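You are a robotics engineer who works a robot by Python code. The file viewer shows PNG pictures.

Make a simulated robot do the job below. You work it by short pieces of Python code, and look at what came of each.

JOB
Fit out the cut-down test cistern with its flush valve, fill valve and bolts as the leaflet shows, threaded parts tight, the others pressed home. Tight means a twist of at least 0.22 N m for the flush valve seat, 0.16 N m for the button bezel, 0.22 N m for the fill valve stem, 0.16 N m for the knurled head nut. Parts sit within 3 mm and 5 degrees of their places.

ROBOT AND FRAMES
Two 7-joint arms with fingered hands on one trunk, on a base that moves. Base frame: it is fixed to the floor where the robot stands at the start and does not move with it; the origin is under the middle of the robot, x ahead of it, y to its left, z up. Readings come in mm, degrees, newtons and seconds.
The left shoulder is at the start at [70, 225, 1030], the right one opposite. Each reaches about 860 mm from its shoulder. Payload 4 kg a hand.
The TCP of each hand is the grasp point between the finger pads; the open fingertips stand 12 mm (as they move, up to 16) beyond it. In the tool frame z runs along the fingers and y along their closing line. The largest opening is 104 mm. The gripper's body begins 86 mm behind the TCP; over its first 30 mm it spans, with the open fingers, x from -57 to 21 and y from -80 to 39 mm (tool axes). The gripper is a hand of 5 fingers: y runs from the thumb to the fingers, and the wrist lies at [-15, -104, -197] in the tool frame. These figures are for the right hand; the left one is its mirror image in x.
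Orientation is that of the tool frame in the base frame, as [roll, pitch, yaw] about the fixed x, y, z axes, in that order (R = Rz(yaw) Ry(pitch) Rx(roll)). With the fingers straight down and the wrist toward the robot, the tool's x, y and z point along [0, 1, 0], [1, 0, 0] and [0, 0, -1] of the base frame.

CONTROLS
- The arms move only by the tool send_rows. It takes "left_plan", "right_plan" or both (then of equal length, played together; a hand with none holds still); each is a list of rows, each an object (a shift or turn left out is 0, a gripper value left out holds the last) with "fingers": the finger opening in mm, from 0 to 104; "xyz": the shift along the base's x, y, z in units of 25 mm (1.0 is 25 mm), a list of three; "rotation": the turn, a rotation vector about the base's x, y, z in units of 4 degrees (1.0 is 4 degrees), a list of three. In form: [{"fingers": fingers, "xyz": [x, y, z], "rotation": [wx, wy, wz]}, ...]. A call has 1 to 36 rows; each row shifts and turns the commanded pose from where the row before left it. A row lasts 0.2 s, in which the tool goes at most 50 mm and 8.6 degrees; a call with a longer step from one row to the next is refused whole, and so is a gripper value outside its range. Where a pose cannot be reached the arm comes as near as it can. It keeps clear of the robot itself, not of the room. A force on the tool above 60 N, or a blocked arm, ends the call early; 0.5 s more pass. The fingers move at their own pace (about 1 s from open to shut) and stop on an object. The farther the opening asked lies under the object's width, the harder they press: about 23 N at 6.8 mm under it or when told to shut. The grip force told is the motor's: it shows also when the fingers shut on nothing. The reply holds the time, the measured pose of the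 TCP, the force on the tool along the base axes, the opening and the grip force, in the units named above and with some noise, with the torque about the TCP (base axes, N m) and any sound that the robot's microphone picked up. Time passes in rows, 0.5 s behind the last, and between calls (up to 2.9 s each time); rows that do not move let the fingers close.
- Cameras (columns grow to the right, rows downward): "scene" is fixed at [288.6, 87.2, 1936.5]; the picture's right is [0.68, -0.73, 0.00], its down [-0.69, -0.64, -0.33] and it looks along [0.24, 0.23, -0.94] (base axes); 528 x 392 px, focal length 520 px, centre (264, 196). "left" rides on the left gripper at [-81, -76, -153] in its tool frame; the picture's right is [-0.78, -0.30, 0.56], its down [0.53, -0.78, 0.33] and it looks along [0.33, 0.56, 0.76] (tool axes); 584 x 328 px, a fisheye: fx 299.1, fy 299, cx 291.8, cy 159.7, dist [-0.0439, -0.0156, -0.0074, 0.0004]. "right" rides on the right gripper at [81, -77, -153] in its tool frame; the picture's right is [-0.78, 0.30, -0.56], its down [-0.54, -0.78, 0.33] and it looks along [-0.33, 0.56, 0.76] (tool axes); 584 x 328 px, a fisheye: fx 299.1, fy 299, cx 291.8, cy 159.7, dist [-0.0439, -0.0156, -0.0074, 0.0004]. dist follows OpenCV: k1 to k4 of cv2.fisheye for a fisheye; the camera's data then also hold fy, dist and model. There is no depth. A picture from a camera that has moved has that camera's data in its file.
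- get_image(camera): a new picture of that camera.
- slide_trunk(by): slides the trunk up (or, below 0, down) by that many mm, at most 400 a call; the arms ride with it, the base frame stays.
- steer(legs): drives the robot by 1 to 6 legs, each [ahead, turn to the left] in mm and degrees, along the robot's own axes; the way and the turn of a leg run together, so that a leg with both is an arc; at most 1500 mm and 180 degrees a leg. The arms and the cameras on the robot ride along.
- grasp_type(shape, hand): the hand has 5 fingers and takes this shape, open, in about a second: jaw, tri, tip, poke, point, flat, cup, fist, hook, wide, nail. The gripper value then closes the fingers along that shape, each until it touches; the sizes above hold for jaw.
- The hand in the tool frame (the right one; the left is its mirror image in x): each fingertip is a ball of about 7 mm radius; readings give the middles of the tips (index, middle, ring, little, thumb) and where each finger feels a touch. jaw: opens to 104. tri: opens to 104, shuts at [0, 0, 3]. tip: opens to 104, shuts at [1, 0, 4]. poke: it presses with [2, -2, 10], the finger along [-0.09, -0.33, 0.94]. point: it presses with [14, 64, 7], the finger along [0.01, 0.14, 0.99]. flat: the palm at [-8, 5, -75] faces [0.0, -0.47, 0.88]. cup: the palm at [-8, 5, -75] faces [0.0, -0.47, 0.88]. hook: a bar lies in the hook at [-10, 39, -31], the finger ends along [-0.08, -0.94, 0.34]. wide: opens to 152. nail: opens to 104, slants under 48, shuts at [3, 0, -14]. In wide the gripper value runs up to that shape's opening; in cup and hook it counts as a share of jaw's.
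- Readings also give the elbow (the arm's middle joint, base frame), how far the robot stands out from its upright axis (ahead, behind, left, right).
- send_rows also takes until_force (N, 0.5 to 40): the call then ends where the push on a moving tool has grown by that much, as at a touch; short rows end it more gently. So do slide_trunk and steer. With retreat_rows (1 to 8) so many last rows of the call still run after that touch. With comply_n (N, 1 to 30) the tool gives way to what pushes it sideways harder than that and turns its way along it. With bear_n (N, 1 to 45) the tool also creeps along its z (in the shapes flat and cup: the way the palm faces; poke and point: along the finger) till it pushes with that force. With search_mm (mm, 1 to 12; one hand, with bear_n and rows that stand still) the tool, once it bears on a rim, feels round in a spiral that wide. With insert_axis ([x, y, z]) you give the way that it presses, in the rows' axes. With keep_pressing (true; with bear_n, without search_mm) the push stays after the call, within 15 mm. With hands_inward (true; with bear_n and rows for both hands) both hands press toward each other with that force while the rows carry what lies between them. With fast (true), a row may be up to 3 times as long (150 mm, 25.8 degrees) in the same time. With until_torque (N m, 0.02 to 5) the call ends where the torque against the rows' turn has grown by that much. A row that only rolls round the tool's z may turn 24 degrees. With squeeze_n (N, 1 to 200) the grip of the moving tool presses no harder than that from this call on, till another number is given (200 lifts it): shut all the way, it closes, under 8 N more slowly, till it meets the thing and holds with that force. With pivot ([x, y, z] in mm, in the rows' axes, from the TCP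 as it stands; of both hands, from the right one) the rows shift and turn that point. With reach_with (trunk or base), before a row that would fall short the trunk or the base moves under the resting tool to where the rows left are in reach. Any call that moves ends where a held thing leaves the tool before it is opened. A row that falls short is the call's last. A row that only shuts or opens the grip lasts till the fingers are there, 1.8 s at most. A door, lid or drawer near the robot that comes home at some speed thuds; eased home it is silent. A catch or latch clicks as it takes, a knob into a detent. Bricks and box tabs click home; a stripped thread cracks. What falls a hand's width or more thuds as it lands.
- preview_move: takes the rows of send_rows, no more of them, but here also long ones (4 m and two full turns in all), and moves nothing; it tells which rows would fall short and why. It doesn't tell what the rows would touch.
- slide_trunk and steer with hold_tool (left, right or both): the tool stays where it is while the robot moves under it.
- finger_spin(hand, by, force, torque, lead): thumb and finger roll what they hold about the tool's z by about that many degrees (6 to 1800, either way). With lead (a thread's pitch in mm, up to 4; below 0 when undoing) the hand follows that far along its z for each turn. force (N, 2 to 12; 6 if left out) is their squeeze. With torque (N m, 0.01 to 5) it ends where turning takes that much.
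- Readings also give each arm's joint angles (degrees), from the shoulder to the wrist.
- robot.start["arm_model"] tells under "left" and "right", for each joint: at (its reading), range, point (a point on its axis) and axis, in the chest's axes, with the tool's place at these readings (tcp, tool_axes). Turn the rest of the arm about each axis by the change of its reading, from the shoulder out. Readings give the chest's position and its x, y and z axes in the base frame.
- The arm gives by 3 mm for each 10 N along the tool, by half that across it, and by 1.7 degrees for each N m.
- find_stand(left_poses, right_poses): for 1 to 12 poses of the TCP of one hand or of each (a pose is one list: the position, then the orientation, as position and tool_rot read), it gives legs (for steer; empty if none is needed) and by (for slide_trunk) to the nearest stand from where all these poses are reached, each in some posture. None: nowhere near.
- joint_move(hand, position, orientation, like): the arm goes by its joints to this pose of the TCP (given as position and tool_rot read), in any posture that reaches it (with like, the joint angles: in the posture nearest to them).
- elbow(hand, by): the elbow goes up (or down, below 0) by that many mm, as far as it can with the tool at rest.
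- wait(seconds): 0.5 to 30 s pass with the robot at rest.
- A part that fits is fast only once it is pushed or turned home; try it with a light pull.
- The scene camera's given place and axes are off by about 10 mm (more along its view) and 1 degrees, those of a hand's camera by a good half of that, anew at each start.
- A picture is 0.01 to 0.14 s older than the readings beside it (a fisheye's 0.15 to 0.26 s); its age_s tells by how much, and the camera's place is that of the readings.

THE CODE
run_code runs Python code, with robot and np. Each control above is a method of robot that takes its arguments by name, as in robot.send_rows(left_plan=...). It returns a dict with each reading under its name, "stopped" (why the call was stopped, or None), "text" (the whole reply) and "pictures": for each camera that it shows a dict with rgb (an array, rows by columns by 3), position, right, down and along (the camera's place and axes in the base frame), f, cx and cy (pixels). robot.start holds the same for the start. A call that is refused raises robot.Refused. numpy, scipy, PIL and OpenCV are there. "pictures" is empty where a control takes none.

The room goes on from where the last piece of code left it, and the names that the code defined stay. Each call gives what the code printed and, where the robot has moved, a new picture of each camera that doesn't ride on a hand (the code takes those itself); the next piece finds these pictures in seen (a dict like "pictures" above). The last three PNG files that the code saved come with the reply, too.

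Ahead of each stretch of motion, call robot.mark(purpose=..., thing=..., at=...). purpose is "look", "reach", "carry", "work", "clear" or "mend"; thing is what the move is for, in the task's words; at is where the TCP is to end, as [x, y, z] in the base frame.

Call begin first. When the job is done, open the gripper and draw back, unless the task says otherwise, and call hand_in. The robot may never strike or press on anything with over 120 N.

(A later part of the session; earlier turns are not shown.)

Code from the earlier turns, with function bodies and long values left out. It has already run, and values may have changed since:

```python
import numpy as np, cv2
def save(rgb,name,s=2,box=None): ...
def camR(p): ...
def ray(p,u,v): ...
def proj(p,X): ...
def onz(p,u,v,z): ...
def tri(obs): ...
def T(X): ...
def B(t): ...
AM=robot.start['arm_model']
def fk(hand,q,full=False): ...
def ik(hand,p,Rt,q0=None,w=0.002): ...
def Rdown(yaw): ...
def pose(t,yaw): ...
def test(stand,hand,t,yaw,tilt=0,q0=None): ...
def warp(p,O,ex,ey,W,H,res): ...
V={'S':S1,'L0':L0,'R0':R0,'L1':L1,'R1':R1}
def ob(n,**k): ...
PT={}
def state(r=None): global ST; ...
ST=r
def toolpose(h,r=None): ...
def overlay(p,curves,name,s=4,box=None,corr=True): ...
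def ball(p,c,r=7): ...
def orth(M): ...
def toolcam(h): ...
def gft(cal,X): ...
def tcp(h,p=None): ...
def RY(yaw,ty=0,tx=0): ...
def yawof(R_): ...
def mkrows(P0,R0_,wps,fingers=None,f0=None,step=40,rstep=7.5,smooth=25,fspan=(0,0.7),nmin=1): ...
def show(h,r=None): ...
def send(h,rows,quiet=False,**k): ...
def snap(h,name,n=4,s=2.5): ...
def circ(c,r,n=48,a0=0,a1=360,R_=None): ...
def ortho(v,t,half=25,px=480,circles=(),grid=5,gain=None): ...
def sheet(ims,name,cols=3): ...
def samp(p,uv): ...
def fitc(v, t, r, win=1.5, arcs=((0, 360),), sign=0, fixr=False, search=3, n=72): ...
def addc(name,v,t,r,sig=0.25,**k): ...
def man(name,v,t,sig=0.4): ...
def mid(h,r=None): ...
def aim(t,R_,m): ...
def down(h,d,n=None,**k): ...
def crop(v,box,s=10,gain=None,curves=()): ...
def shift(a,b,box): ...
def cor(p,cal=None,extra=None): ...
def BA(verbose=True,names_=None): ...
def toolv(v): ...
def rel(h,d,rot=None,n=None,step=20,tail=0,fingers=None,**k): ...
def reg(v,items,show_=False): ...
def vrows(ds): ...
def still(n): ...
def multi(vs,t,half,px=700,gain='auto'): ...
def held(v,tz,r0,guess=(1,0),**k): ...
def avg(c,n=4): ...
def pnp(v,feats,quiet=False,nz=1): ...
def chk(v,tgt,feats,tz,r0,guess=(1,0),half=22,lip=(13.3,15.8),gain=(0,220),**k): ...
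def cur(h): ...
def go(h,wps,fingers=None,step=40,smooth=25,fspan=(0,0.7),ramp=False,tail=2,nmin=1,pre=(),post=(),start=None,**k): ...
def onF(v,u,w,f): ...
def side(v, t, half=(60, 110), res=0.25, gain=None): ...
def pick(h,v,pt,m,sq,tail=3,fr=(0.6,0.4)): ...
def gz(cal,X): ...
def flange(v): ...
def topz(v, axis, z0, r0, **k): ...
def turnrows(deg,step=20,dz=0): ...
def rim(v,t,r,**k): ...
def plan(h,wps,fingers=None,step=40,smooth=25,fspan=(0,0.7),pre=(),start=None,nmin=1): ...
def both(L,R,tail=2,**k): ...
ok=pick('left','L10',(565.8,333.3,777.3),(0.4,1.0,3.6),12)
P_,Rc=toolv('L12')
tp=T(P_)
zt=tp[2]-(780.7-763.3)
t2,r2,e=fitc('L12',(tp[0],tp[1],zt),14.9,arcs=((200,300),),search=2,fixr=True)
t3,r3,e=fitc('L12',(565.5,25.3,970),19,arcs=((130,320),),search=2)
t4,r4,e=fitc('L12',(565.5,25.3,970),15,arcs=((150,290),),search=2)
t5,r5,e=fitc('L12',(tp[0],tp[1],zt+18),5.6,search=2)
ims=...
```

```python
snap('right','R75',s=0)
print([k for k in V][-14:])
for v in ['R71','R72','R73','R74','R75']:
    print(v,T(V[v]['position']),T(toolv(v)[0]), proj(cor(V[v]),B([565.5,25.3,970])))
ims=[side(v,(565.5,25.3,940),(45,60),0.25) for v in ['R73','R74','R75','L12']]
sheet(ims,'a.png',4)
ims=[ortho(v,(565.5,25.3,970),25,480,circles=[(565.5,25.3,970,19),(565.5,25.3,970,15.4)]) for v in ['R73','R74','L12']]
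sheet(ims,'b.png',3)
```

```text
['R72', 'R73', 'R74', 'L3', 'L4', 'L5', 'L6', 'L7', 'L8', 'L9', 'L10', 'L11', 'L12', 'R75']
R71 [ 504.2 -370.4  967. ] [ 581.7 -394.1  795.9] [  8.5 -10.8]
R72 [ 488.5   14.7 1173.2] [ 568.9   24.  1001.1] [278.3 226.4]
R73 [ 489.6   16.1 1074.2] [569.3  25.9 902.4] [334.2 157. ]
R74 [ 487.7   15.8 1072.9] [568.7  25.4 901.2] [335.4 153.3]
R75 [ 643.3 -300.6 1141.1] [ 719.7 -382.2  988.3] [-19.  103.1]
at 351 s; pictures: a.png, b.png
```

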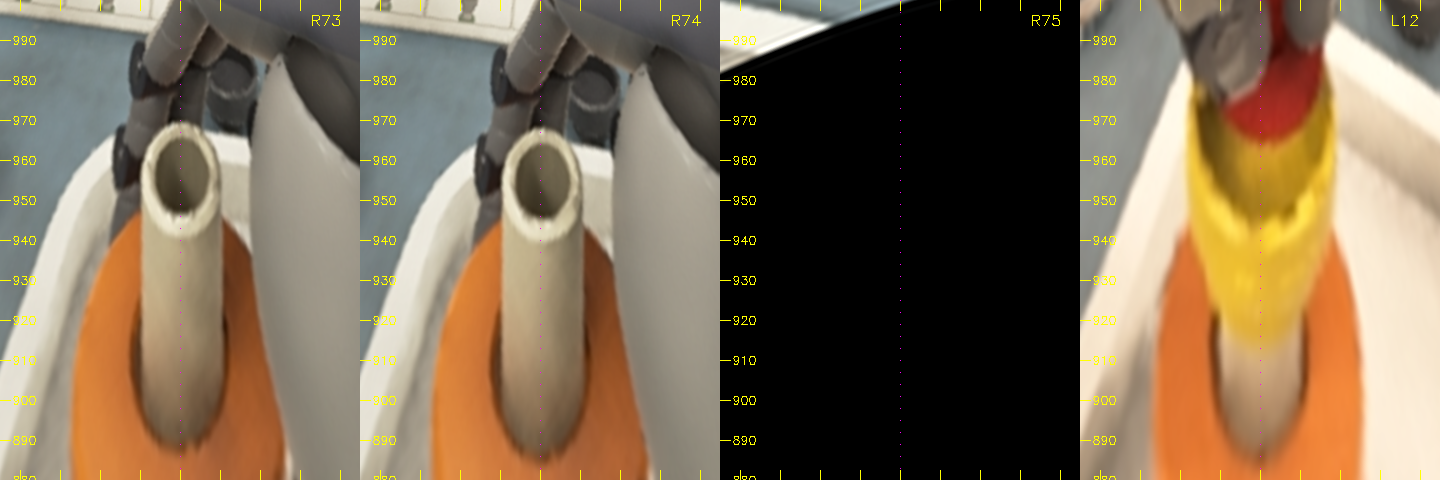

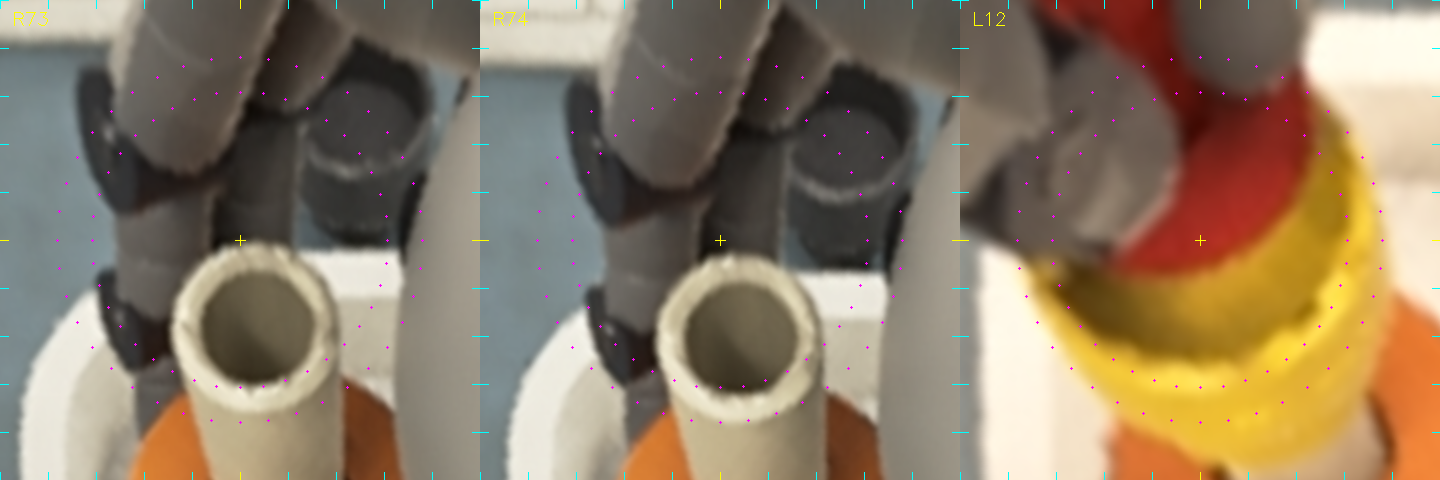

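```python
for v in ['L5','L6','L7','L8','L9']:
    print(v,T(toolv(v)[0]))
ims=[ortho(v,(565.5,25.3,973),25,360,circles=[(565.5,25.3,973,18.5),(565.5,25.3,973,15.4)]) for v in ['L6','L7','L8','L9','L12']]
ims+=[ortho(v,T(PT['yellow']),25,360,circles=[(*T(PT['yellow']),18.5),(*T(PT['yellow']),15.4)]) for v in ['L3','L4']]
sheet(ims,'b.png',4)
print(T(PT['yellow']))
```

```text
L5 [564.8  24.9 989.7]
L6 [566.1  25.  974.4]
L7 [566.3  25.  951.6]
L8 [566.2  26.2 952.8]
L9 [564.7  25.4 994.3]
[577.4 170.8 785.4]
at 351 s; pictures: b.png
```

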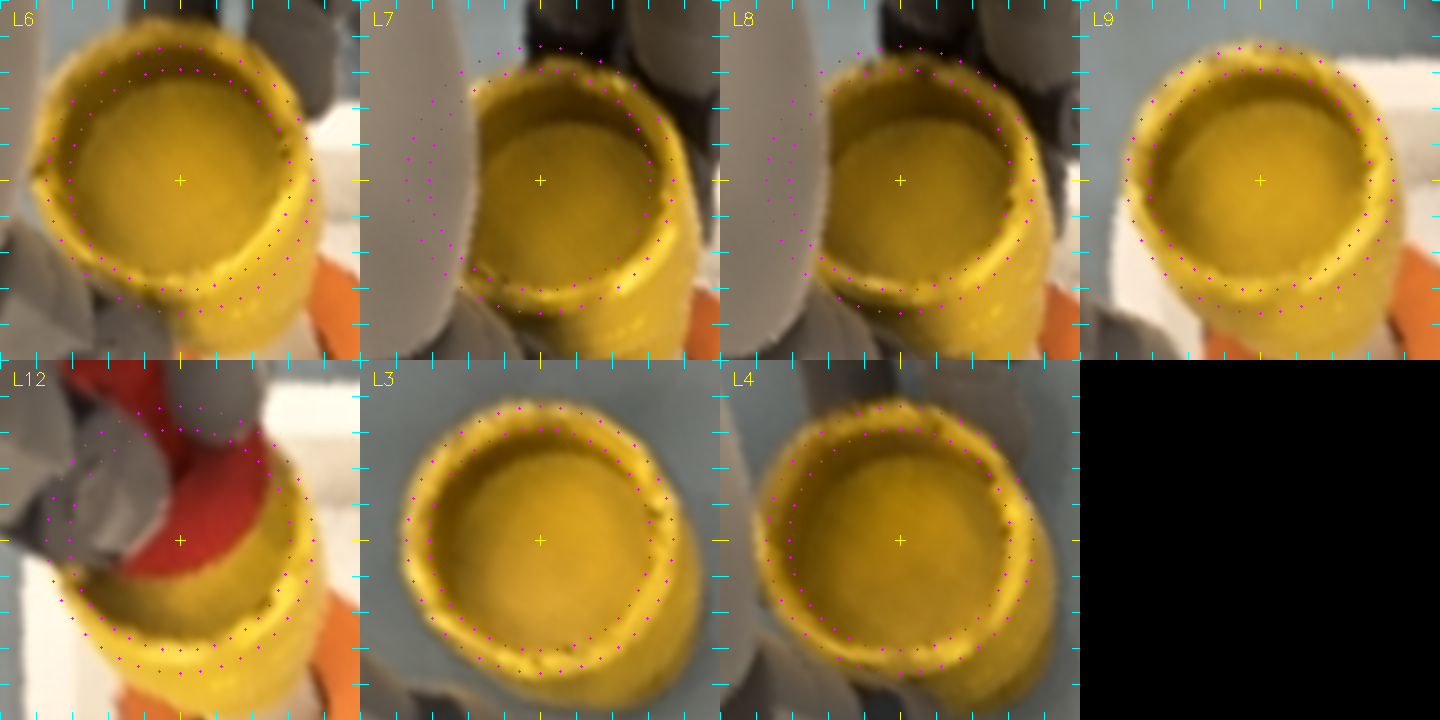

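```python
for v in ['L5','L6','L7','L8','L9']:
    try:
        pnp(v,['bossC','b2top'],True)
        topz(v,(565.5,25.3),{'L5':993,'L6':978}.get(v,972.5),15.7,sign=1,search=3,arcs=((-130,50),))
    except Exception as e: print(v,e)
topz('L12',(565.5,25.3),973,15.7,sign=1,search=2,arcs=((140,290),),fixr=True)
for v in ['L3','L4']: print(fitc(v,T(PT['yellow']),15.7,sign=1,search=2))
```

```text
shift [-0.8  0.1 -0.3] cost 3.4 tool [565.   24.9 989.3]
L5 rim z 990.1 r 16.20 side miss [-0.1  0.2] rms 0.22
  shift [ 0.1  0.4 -0.5] cost 2.7 tool [566.1  25.  974.4]
L6 rim z 977.2 r 15.49 side miss [-0.1  0.1] rms 0.23
  shift [ 0.  -0.5 -0.1] cost 1.1 tool [566.3  25.  951.6]
L7 rim z 970.1 r 15.19 side miss [ 0.6 -1.3] rms 0.37
  shift [ 0.1  0.1 -0.2] cost 0.4 tool [566.2  26.2 952.8]
L8 rim z 971.7 r 14.74 side miss [ 0.4 -1. ] rms 0.33
  shift [-0.5  0.9 -0.8] cost 6.5 tool [564.7  25.4 994.3]
L9 rim z 974.0 r 14.49 side miss [ 0.3 -0.7] rms 0.27
L12 rim z 974.8 r 15.56 side miss [ 0.4 -0.8] rms 0.38
(array([577. , 170.6, 785.4]), np.float64(15.727449512629015), 0.3566230332259398)
(array([577.4, 171.7, 785.4]), np.float64(15.780110921795863), 0.38485825214411457)
at 351 s; pictures: none, as the robot has not moved
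```

```python
for v in ['L3','L4']: print(v,fitc(v,T(PT['yellow']),15.7,sign=1,search=2,arcs=((-75,140),)))
for v in ['L5','L6','L7','L9']:
    z0={'L5':990,'L6':977,'L7':970}.get(v,973.5)
    print(v,fitc(v,(565.5,25.3,z0),15.5,sign=1,search=2,arcs=((-75,140 if v!='L7' else 50),)))
ims=[side(v,(565.5,25.3,950),(30,55),0.15) for v in ['L6','L7','L9','L12']]
sheet(ims,'a.png',4)
ims=[crop(v,(270,185,350,245),9) for v in ['L11','L12']]
sheet(ims,'b.png',2)
```

```text
L3 (array([576.5, 170.6, 785.4]), np.float64(16.13258083832376), 0.3936379451577818)
L4 (array([577.5, 171.9, 785.4]), np.float64(15.58186378255631), 0.4107248899642109)
L5 (array([565.4,  25.8, 990. ]), np.float64(16.329116133727123), 0.36069312009182464)
L6 (array([565.5,  25.5, 977. ]), np.float64(15.5387954195039), 0.40805351788836103)
L7 (array([565.7,  24.1, 970. ]), np.float64(15.515167129552168), 0.17678777225827602)
L9 (array([565. ,  25.1, 973.5]), np.float64(15.532196252808802), 0.32991463663205406)
at 351 s; pictures: a.png, b.png
```

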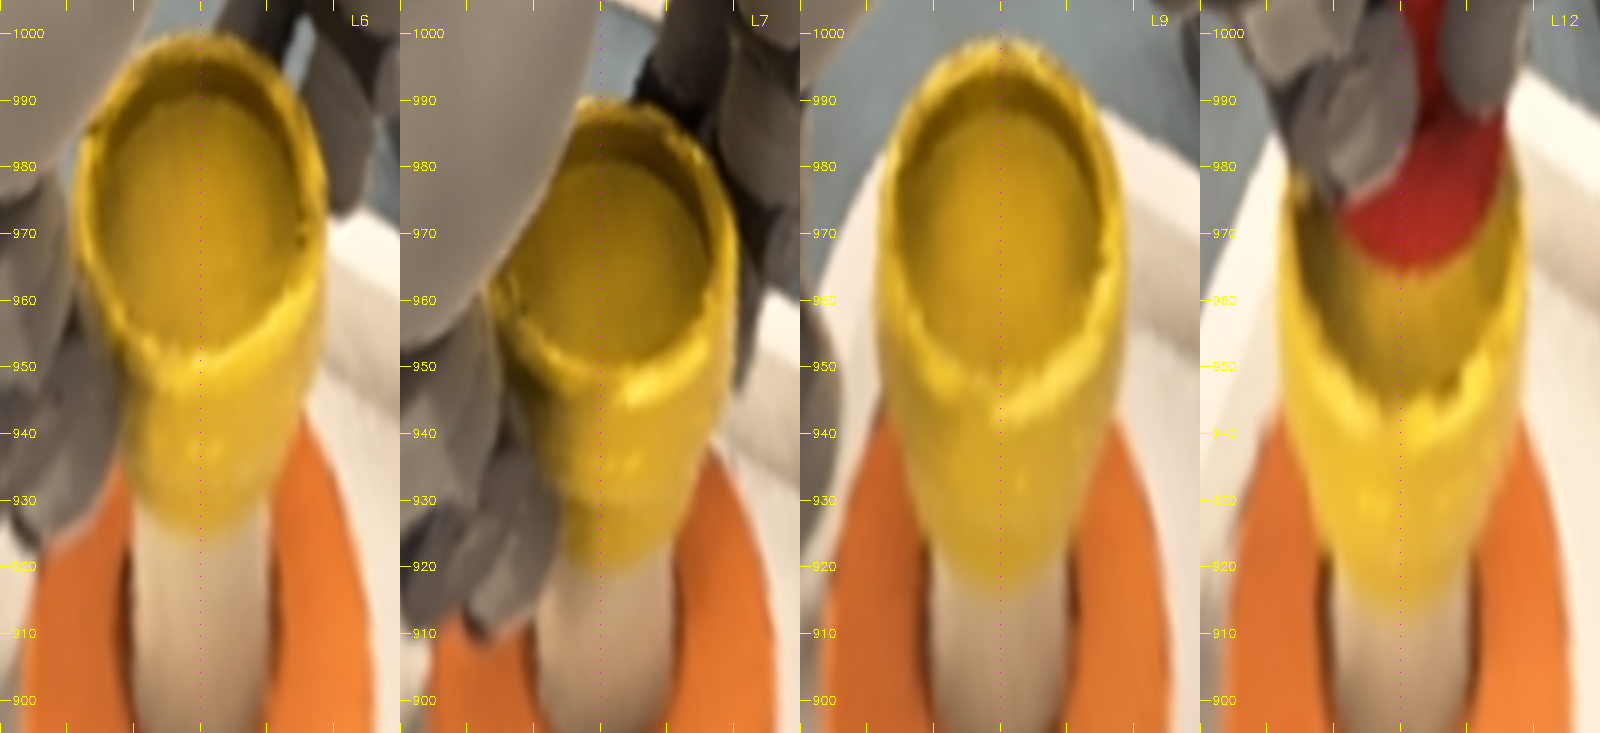

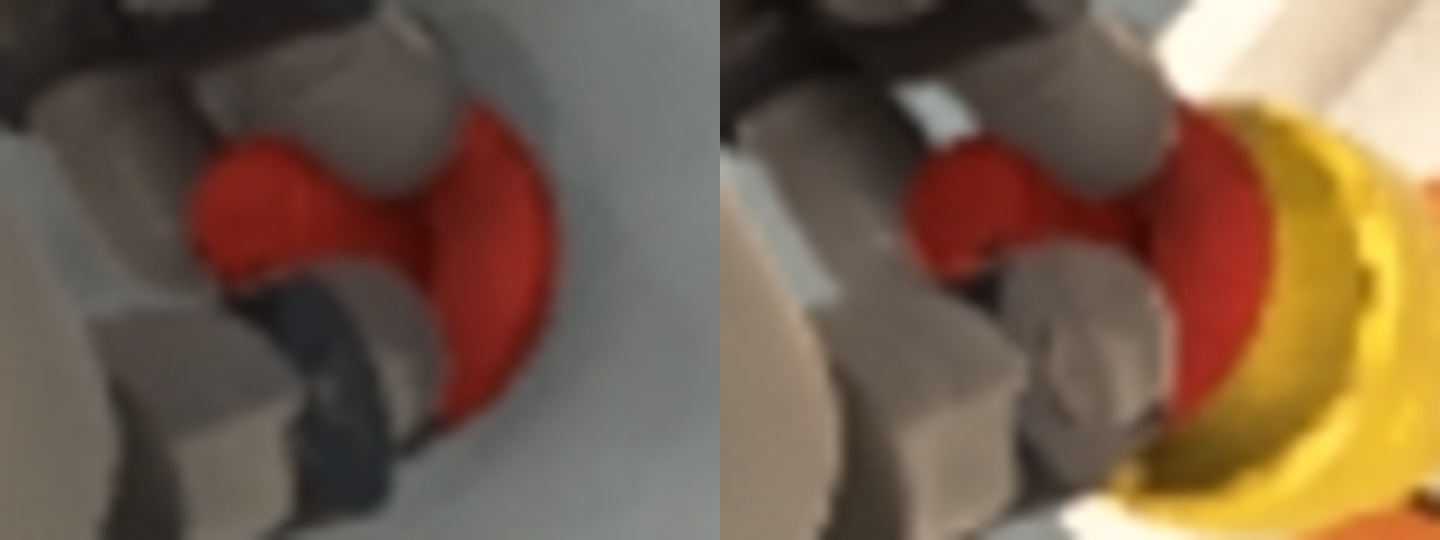

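```python
ims=[]
for v in ['L6','L7','L8','L9','L12']:
    t,r_,e=fitc(v,(565.5,25.3,909.7),25.4,search=3,arcs=((130,290),),fixr=True); 
    t2,r2,e2=fitc(v,(565.5,25.3,909.7),12,search=2,arcs=((120,300),),sign=1)
    print(v,t,r_,e,t2,r2,e2)
    ims.append(ortho(v,(565.5,25.3,909.7),35,360,circles=[(*t,r_),(*t2,r2)]))
for v in ['L6','L7','L8','L9','L12']:
    z0={'L6':977}.get(v,970.5)
    ims.append(ortho(v,(565.5,25.3,z0),35,360,circles=[(565.5,25.3,z0,15.5),(565.5,25.3,z0,19),(565.5,25.3,z0-26,13.5)]))
sheet(ims,'a.png',5)
```

```text
L6 [565.7  25.4 909.7] 25.4 0.39232235609660115 [566.9  26.2 909.7] 12.760147378063873 0.14490231347343407
L7 [566.2  25.1 909.7] 25.4 0.3167563246147114 [567.3  25.8 909.7] 12.688653023708884 0.24188196411002763
L8 [566.4  25.5 909.7] 25.4 0.28113533985101347 [567.5  26.3 909.7] 12.660040161159825 0.14529241430443104
L9 [566.4  25.8 909.7] 25.4 0.3315152862027362 [567.1  26.4 909.7] 12.518038858427408 0.18216307176548086
L12 [566.2  25.7 909.7] 25.4 0.3647434671297407 [567.2  26.3 909.7] 12.61132017693091 0.1126668658622161
at 351 s; pictures: a.png
```

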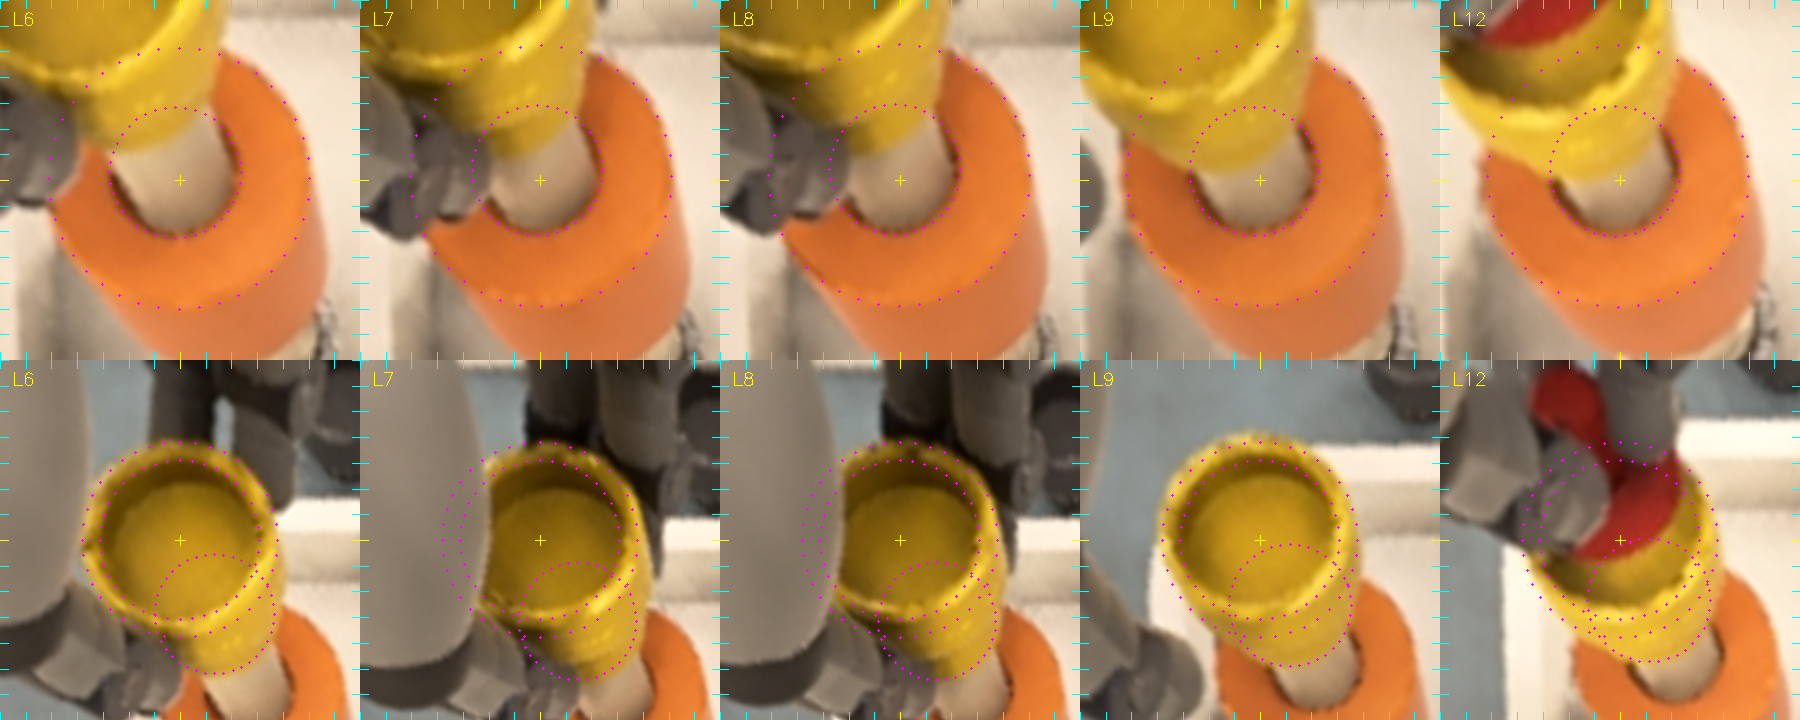

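```python
robot.mark(purpose='carry',thing='red diaphragm',at=list(B([564.7,24.5,986])))
r=send('left',vrows([(-1.7,0.4,-7),(0,0,-4)]+[(0,0,-2.5)]*7),until_force=2.5)
state(robot.wait(seconds=0.5)); show('left')
snap('left','L13',s=0)
pnp('L13',['bossC','b2top'],True)
sheet([crop('L13',(270,180,360,255),9),ortho('L13',(565.5,25.3,973),25,675,circles=[(565.5,25.3,973,15.5),(565.5,25.3,973,19)])],'a.png',2)
```

```text
left T [565.6  24.1 990.1] yaw -19.9 z-axis [ 0.1 -0.2] F [ 0.  -0.4 -0.5] Tq [-0.01, 0.03, 0.0] open 1.3 grip 12.4 stopped stopped in row 7 (left hand): the force on the tool changed by as much as was asked; the commanded pose now lies on the row's line, as far along as the tool got
   tips [-8.8, 7.0, 5.4] [0.1, -9.8, 3.4] q [ 42  44 -40 140  45 -98  46] {'left_touch': [[-4.9, 4.5, 3.6], [4.9, 4.7, 3.7], None, None, [-0.1, -4.1, 3.5]], "left joints allow a turn about the tool's z of": [230.0, -100.0], 'stopped in row 7 (left hand)': "the force on the tool changed by as much as was asked; the commanded pose now lies on the row's line, as far along as the tool got"}
left T [565.5  24.1 990.3] yaw -19.9 z-axis [ 0.1 -0.1] F [-0.3 -0.9  0.2] Tq [0.0, 0.0, -0.03] open 1.3 grip 11.9 stopped None
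   tips [-8.8, 7.0, 5.4] [0.1, -9.8, 3.4] q [ 42  44 -40 140  45 -98  46] {'left_mean force': [0.12, -0.15, 0.07], 'left_touch': [[-5.5, 4.8, 5.7], [5.2, 5.4, 3.9], None, None, [0.2, -4.3, 2.6]], 'right_mean force': [0.49, -0.01, 0.02]}
  shift [-1.1  0.1 -0.5] cost 5.3 tool [564.2  24.2 989.6]
at 354 s; pictures: scene, a.png
```

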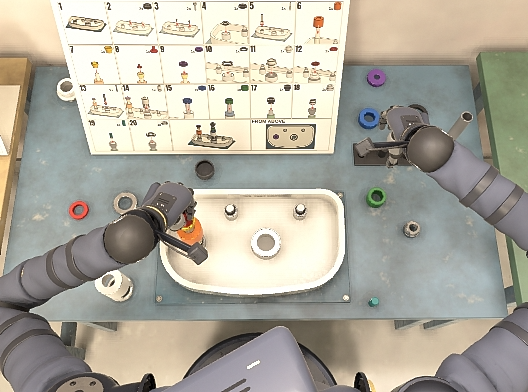

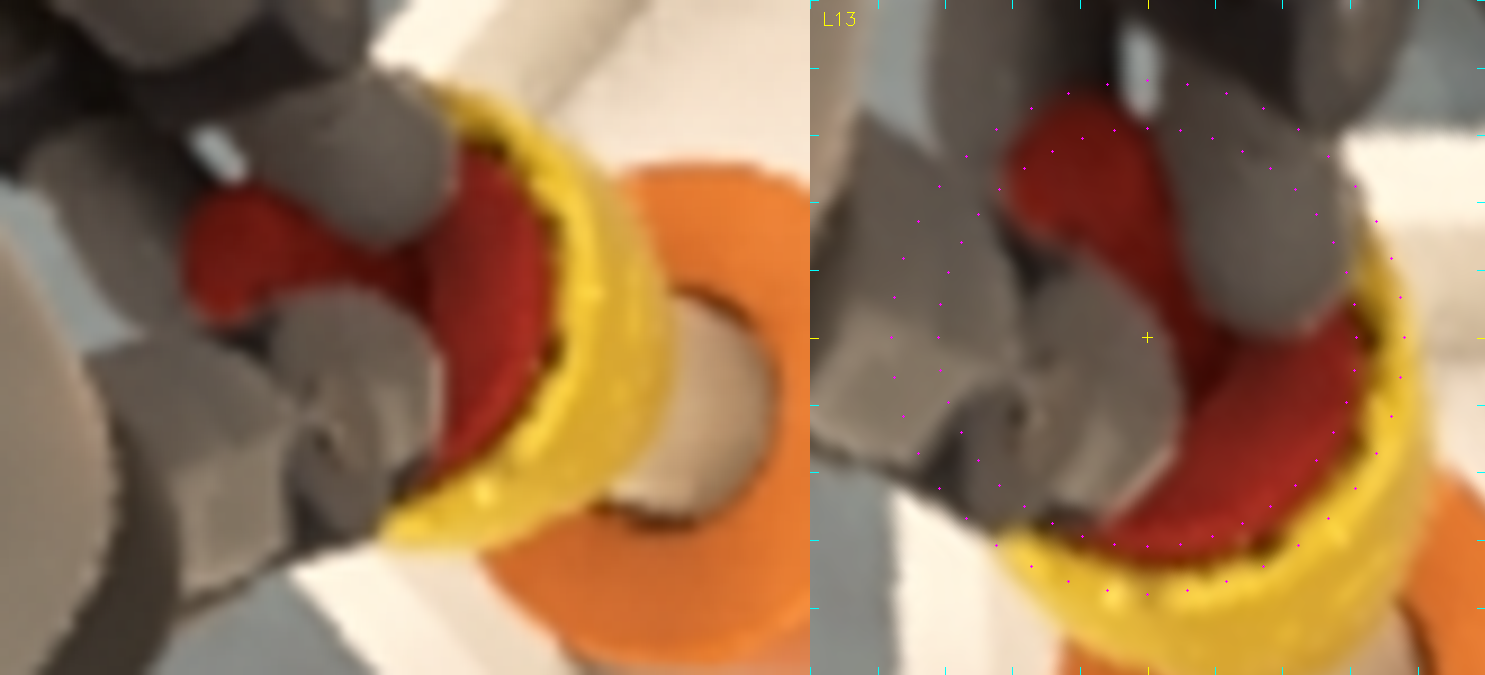

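```python
ims=[]
for v in ['L7','L9','L12','L13']:
    t,r_,e=fitc(v,(565.5,25.3,909.7),25.4,search=3,arcs=((130,290),),fixr=True); print(v,t)
    z0=970.5
    ims.append(ortho(v,(562,23.5,z0),30,450,circles=[(565.5,25.3,z0,15.5),(565.5,25.3,z0,19),(565.5,25.3,z0-26,13.5)]))
sheet(ims,'a.png',4)
ims=[side(v,(565.5,25.3,950),(30,55),0.15) for v in ['L7','L9','L12','L13']]
sheet(ims,'b.png',4)
```

```text
L7 [566.2  25.1 909.7]
L9 [566.4  25.8 909.7]
L12 [566.2  25.7 909.7]
L13 [566.4  25.5 909.7]
at 354 s; pictures: a.png, b.png
```

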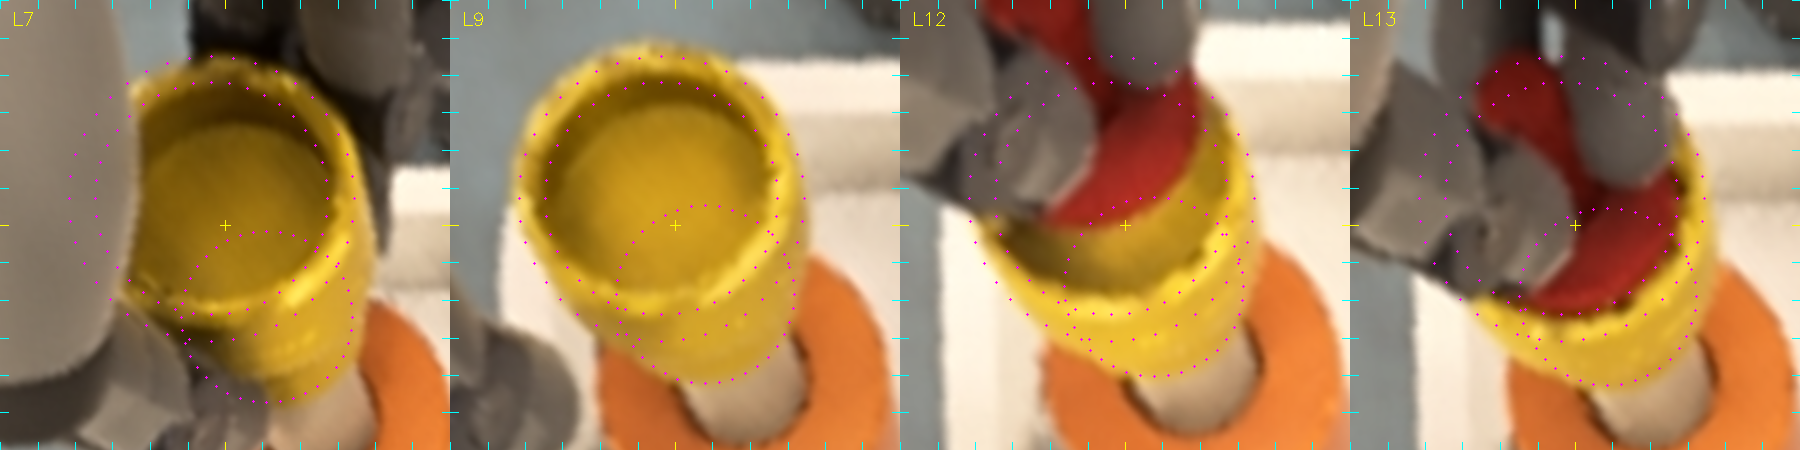

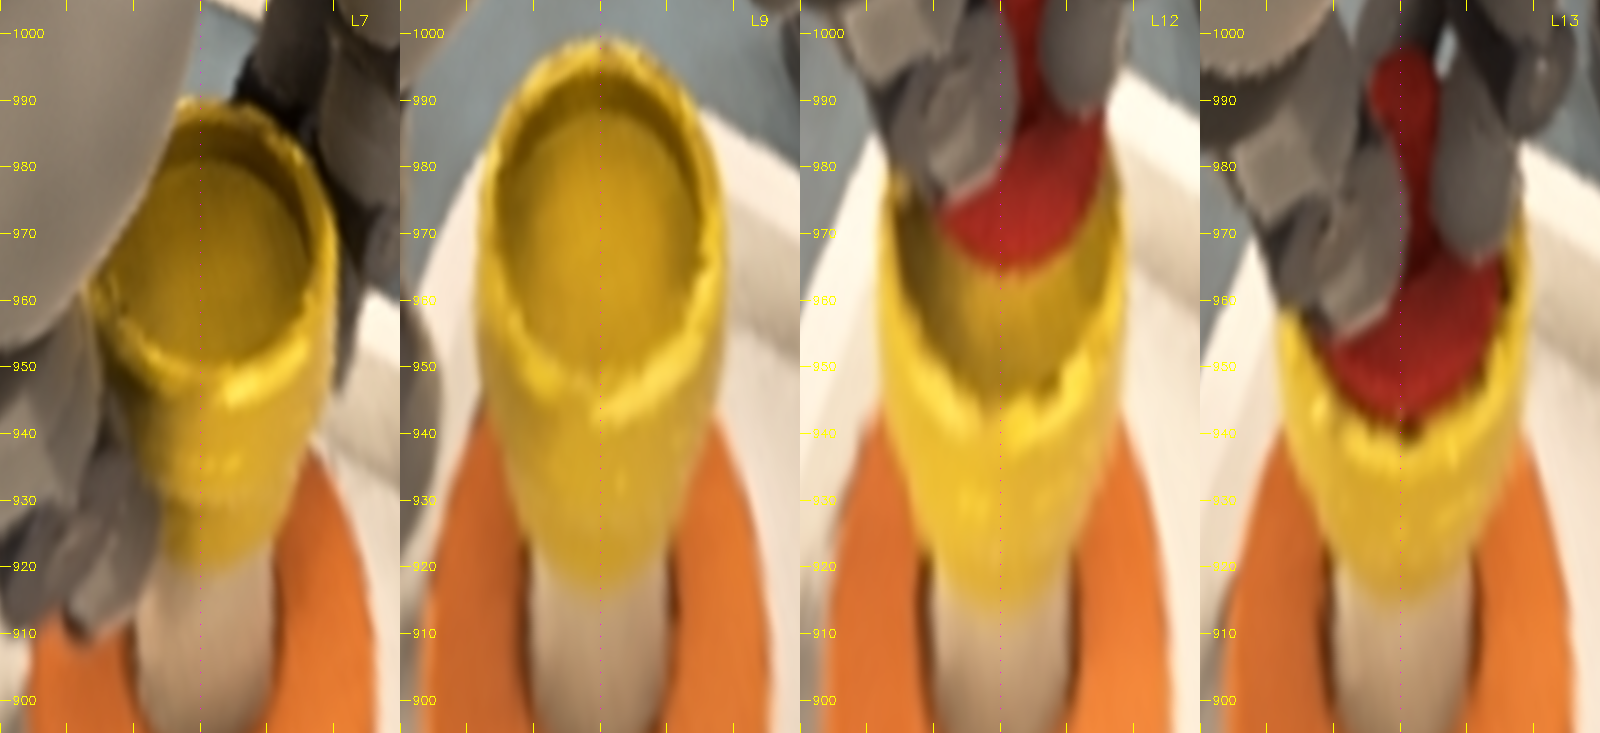

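```python
robot.mark(purpose='work',thing='red diaphragm',at=list(B([565,24.8,984])))
r=send('left',vrows([(0.4,0.5,-1.5)]+[(0,0,-1.5)]*6),until_force=5)
state(robot.wait(seconds=0.5)); show('left')
snap('left','L14',s=0)
pnp('L14',['bossC','b2top'],True)
z0=970.5
sheet([crop('L14',(270,180,360,255),9),ortho('L14',(562,23.5,z0),30,675,circles=[(565.5,25.3,z0,15.5),(565.5,25.3,z0,19),(565.5,25.3,z0-26,13.5)])],'a.png',2)
```

```text
left T [564.3  24.5 983.3] yaw -19.9 z-axis [ 0.2 -0.1] F [1.8 1.2 2.2] Tq [0.01, -0.06, 0.04] open 1.8 grip 12.8 stopped stopped in row 7 (left hand): the force on the tool changed by as much as was asked; the commanded pose now lies on the row's line, as far along as the tool got
   tips [-9.9, 6.6, 3.7] [0.5, -8.9, 2.5] q [ 41  44 -41 140  44 -97  46] {'left_touch': [[-4.3, 3.6, 3.0], [4.5, 5.6, 6.4], None, None, [-0.2, -4.1, 2.9]], "left joints allow a turn about the tool's z of": [230.0, -100.0], 'stopped in row 7 (left hand)': "the force on the tool changed by as much as was asked; the commanded pose now lies on the row's line, as far along as the tool got"}
left T [564.3  24.5 983.3] yaw -19.9 z-axis [ 0.2 -0.1] F [ 1.5 -0.   1.6] Tq [-0.01, -0.03, -0.03] open 1.4 grip 12.1 stopped None
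   tips [-9.9, 6.6, 3.7] [0.0, -9.0, 2.2] q [ 41  44 -41 140  44 -97  46] {'left_mean force': [-0.08, 0.75, 1.8], 'left_touch': [[-4.7, 4.7, 3.8], [5.6, 5.3, 6.1], None, None, [0.0, -3.8, 3.1]], 'right_mean force': [-0.16, 0.25, -0.07]}
  shift [-0.2  0.4 -0.5] cost 2.2 tool [564.   25.1 982.8]
at 356 s; pictures: scene, a.png
```

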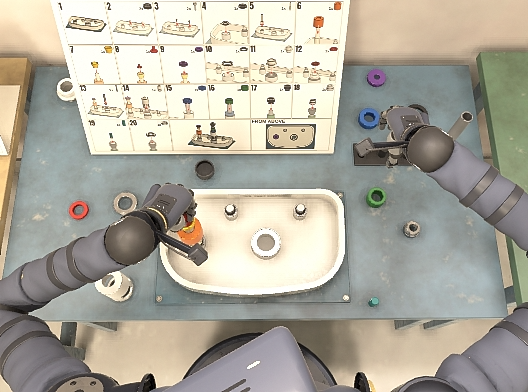

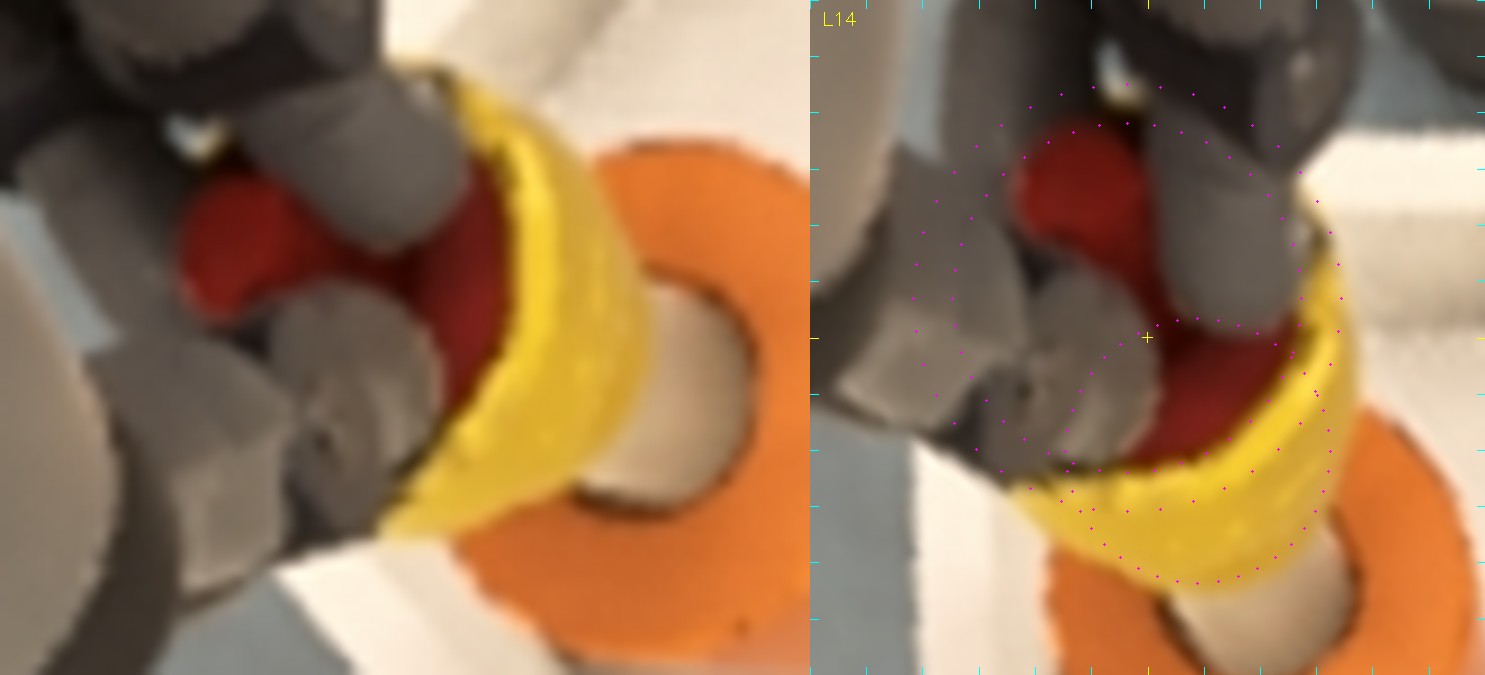

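```python
robot.mark(purpose='work',thing='red diaphragm',at=list(B([564.3,24.5,980])))
r=send('left',vrows([(0,0,-1.2)]*5),until_force=9)
state(robot.wait(seconds=0.5)); show('left')
snap('left','L15',s=0)
pnp('L15',['bossC','b2top'],True)
z0=970.5
sheet([crop('L15',(270,180,360,255),9),ortho('L15',(562,23.5,z0),30,675,circles=[(565.5,25.3,z0,15.5),(565.5,25.3,z0,19),(565.5,25.3,z0-26,13.5)])],'a.png',2)
```

```text
left T [564.1  24.5 981.7] yaw -19.9 z-axis [ 0.6 -0. ] F [ 1.5 -0.3  1.3] Tq [0.04, -0.05, -0.01] open 2.0 grip 11.8 stopped stopped in row 5 (left hand): the force on the tool changed by as much as was asked; the commanded pose now lies on the row's line, as far along as the tool got
   tips [-9.1, 7.4, 3.8] [-0.5, -8.7, 3.3] q [ 41  44 -41 140  43 -96  46] {'left_touch': [[-5.1, 5.0, 3.9], [4.9, 4.8, 7.5], None, None, [-0.5, -4.0, 3.1]], "left joints allow a turn about the tool's z of": [230.0, -100.0], 'stopped in row 5 (left hand)': "the force on the tool changed by as much as was asked; the commanded pose now lies on the row's line, as far along as the tool got"}
left T [564.2  24.5 981.6] yaw -19.9 z-axis [ 0.5 -0. ] F [0.1 0.6 4. ] Tq [0.02, -0.08, 0.0] open 2.0 grip 12.5 stopped None
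   tips [-9.1, 7.4, 3.8] [-0.5, -8.7, 3.3] q [ 41  44 -41 140  43 -96  46] {'left_mean force': [0.12, 0.71, 3.18], 'left_touch': [[-5.1, 5.0, 3.5], [5.0, 4.0, 7.5], None, None, [-0.2, -3.9, 3.7]], 'right_mean force': [0.08, -0.08, 0.22]}
  shift [ 0.1  0.3 -0.2] cost 1.0 tool [564.3  24.9 981.4]
at 359 s; pictures: scene, a.png
```

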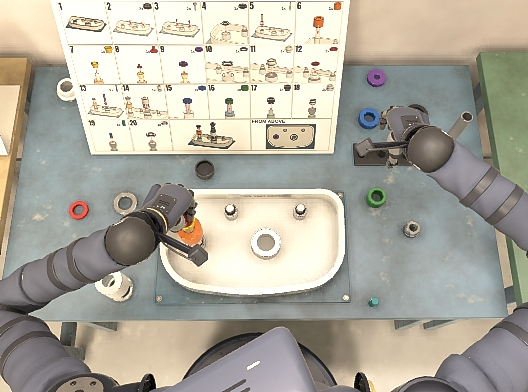

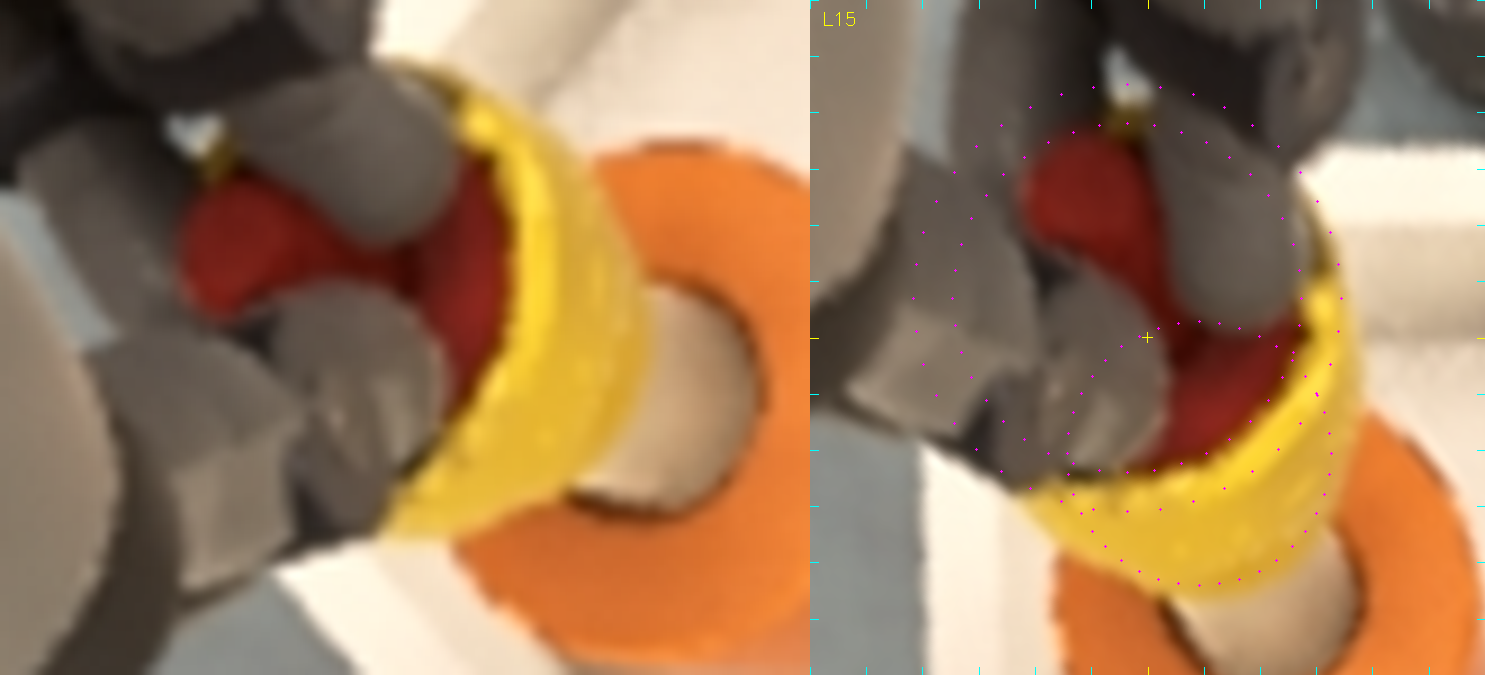

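```python
for h in ('left','right'):
    print(h,[ (j['range']) for j in robot.start['arm_model'][h]['joints']] if 'joints' in robot.start['arm_model'][h] else robot.start['arm_model'][h].keys())
print(ST['robot x, y, heading'],ST['chest position'],ST['stands out'],ST['trunk travel left (down, up)'])
print(test((145.5,-116.3,0.3,1200),'right',(565.5,25.3,985),20))
```

```text
left dict_keys(['at', 'range', 'point', 'axis', 'slides', 'tcp', 'tool_axes'])
right dict_keys(['at', 'range', 'point', 'axis', 'slides', 'tcp', 'tool_axes'])
[185.6, 15.5, 43.7] [185.9, 15.9, 1202.2] [644.0, 270.0, 524.0, 572.0] [-696.0, 244.0]
(array([ 96.3,   0.5, -98.2, 108.3,  55.9, -80.7,  93.8]), np.float64(0.007030903234475963))
at 359 s; pictures: none, as the robot has not moved
```

```python
print(AM['left']['range'],AM['right']['range'])
print(T(np.array([185.6,15.5,0])), ST['right_joint angles'],ST['left_joint angles'])
qr=ST['right_joint angles']; ql=ST['left_joint angles']
def best(stand,h,t,yaws,tilts=(0,)):
    out=[]
    for tl in tilts:
        for y in yaws:
            q,e=test(stand,h,t,y,tl,qr if h=='right' else ql)
            out.append((round(e,1),y,tl,int(q[3])))
    return out
for x0 in (145.5,190,230):
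  for zc in (1000,1100,1200):
    st=(x0,-116.3,0.3,zc)
    print(st)
    print('  purple',best(st,'right',(1012,-426,772),(0,),(0,-15,-30,15,30)))
    print('  seat',best(st,'left',(965,358,795),(0,-30,30),(0,)))
    print('  gasket',best(st,'right',(904,-520,772),(0,-20),(0,)))
```

```text
[[-66.0, 170.0], [-23.0, 147.0], [-147.0, 147.0], [2.0, 144.0], [-164.0, 164.0], [-115.0, 115.0], [-172.0, 172.0]] [[-66.0, 170.0], [-23.0, 147.0], [-147.0, 147.0], [2.0, 144.0], [-164.0, 164.0], [-115.0, 115.0], [-172.0, 172.0]]
[ 145.5 -116.3    0. ] [82.5, 60.1, -83.1, 109.0, 57.5, -68.3, 53.7] [40.7, 44.5, -40.9, 139.8, 43.4, -96.5, 45.9]
(145.5, -116.3, 0.3, 1000)
  purple [(np.float64(42.3), 0, 0, 7), (np.float64(10.6), 0, -15, 7), (np.float64(0.0), 0, -30, 33), (np.float64(77.2), 0, 15, 7), (np.float64(113.8), 0, 30, 7)]
  seat [(np.float64(41.0), 0, 0, 7), (np.float64(67.1), -30, 0, 7), (np.float64(32.5), 30, 0, 7)]
  gasket [(np.float64(0.0), 0, 0, 39), (np.float64(0.0), -20, 0, 45)]
(145.5, -116.3, 0.3, 1100)
  purple [(np.float64(53.6), 0, 0, 7), (np.float64(26.1), 0, -15, 7), (np.float64(7.6), 0, -30, 7), (np.float64(85.7), 0, 15, 7), (np.float64(120.6), 0, 30, 7)]
  seat [(np.float64(49.1), 0, 0, 7), (np.float64(74.7), -30, 0, 7), (np.float64(40.7), 30, 0, 7)]
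  gasket [(np.float64(0.0), 0, 0, 30), (np.float64(0.0), -20, 0, 37)]
(145.5, -116.3, 0.3, 1200)
  purple [(np.float64(77.7), 0, 0, 7), (np.float64(56.4), 0, -15, 7), (np.float64(45.8), 0, -30, 7), (np.float64(105.8), 0, 15, 7), (np.float64(137.9), 0, 30, 7)]
  seat [(np.float64(69.5), 0, 0, 7), (np.float64(93.6), -30, 0, 7), (np.float64(61.7), 30, 0, 7)]
  gasket [(np.float64(12.0), 0, 0, 7), (np.float64(5.1), -20, 0, 7)]
(190, -116.3, 0.3, 1000)
  purple [(np.float64(9.9), 0, 0, 7), (np.float64(0.0), 0, -15, 42), (np.float64(0.0), 0, -30, 57), (np.float64(46.0), 0, 15, 7), (np.float64(83.5), 0, 30, 7)]
  seat [(np.float64(11.4), 0, 0, 7), (np.float64(38.9), -30, 0, 7), (np.float64(1.8), 30, 0, 8)]
  gasket [(np.float64(0.0), 0, 0, 60), (np.float64(0.0), -20, 0, 64)]
(190, -116.3, 0.3, 1100)
  purple [(np.float64(19.7), 0, 0, 7), (np.float64(0.0), 0, -15, 29), (np.float64(0.0), 0, -30, 44), (np.float64(53.6), 0, 15, 7), (np.float64(89.6), 0, 30, 7)]
  seat [(np.float64(18.4), 0, 0, 7), (np.float64(45.8), -30, 0, 7), (np.float64(8.6), 30, 0, 7)]
  gasket [(np.float64(0.0), 0, 0, 54), (np.float64(0.0), -20, 0, 58)]
(190, -116.3, 0.3, 1200)
  purple [(np.float64(42.7), 0, 0, 7), (np.float64(19.2), 0, -15, 7), (np.float64(7.8), 0, -30, 7), (np.float64(72.7), 0, 15, 7), (np.float64(106.3), 0, 30, 7)]
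  seat [(np.float64(37.7), 0, 0, 7), (np.float64(63.9), -30, 0, 7), (np.float64(28.4), 30, 0, 7)]
  gasket [(np.float64(0.0), 0, 0, 38), (np.float64(0.0), -20, 0, 44)]
(230, -116.3, 0.3, 1000)
  purple [(np.float64(0.0), 0, 0, 39), (np.float64(0.0), 0, -15, 61), (np.float64(0.0), 0, -30, 71), (np.float64(18.7), 0, 15, 7), (np.float64(56.7), 0, 30, 7)]
  seat [(np.float64(0.0), 0, 0, 36), (np.float64(14.6), -30, 0, 7), (np.float64(0.0), 30, 0, 45)]
  gasket [(np.float64(0.0), 0, 0, 73), (np.float64(0.0), -20, 0, 77)]
(230, -116.3, 0.3, 1100)
  purple [(np.float64(0.0), 0, 0, 30), (np.float64(0.0), 0, -15, 52), (np.float64(0.0), 0, -30, 61), (np.float64(25.5), 0, 15, 7), (np.float64(62.5), 0, 30, 7)]
  seat [(np.float64(0.0), 0, 0, 28), (np.float64(21.0), -30, 0, 7), (np.float64(0.0), 30, 0, 39)]
  gasket [(np.float64(0.0), 0, 0, 68), (np.float64(0.0), -20, 0, 72)]
(230, -116.3, 0.3, 1200)
  purple [(np.float64(12.3), 0, 0, 7), (np.float64(0.0), 0, -15, 31), (np.float64(0.0), 0, -30, 40), (np.float64(43.9), 0, 15, 7), (np.float64(78.7), 0, 30, 7)]
  seat [(np.float64(10.5), 0, 0, 7), (np.float64(38.5), -30, 0, 7), (np.float64(0.2), 30, 0, 12)]
  gasket [(np.float64(0.0), 0, 0, 56), (np.float64(0.0), -20, 0, 60)]
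at 359 s; pictures: none, as the robot has not moved
```

```python
print({v:np.round(proj(cor(V[v]),B([965,358,785]))).tolist() for v in V if v[0] in 'LS' or v.startswith('s')})
print([k for k in PT])
ims=[side(v,(965,358,790),(50,50),0.25,gain=(60,255)) for v in ['L10','L11']]
ims.append(ortho('L10',(965,358,800),50,400))
snap('scene','S4',s=0)
ims.append(ortho('S4',(965,358,800),50,400))
sheet(ims,'a.png',4)
import os; print(os.listdir('.'))
```

```text
{'S': [72.0, 90.0], 'L0': [152.0, 364.0], 'L1': [286.0, 178.0], 'S0': [72.0, 90.0], 'L2': [286.0, 178.0], 'S2': [72.0, 90.0], 'S3': [72.0, 90.0], 'L3': [151.0, 89.0], 'L4': [140.0, 82.0], 'L5': [163.0, 216.0], 'L6': [158.0, 215.0], 'L7': [150.0, 214.0], 'L8': [152.0, 214.0], 'L9': [165.0, 217.0], 'L10': [219.0, 6.0], 'L11': [210.0, -3.0], 'L12': [170.0, 218.0], 'L13': [163.0, 216.0], 'L14': [161.0, 215.0], 'L15': [162.0, 216.0]}
['wash1', 'wash2', 'teal', 'screwFR', 'orange', 'green', 'blue', 'purple', 'b1', 'b2', 'bossC', 'bossL', 'bolt1', 'bolt2', 'leafBR', 'leafBL', 'wash3', 'gasket', 'red', 'bezel', 'yellow', 'h2', 'h1', 'stemtop', 'sl1', 'b2top', 'house', 'pin', 'screwFL', 'stemI']
['now.json', '.link', '.new', 'a.png', '.mark', 'scene.png', '.shown', 'printed.txt', 'reg.png', 'left.png', 'pics', 'b.png', 'right.png']
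at 359 s; pictures: a.png
```

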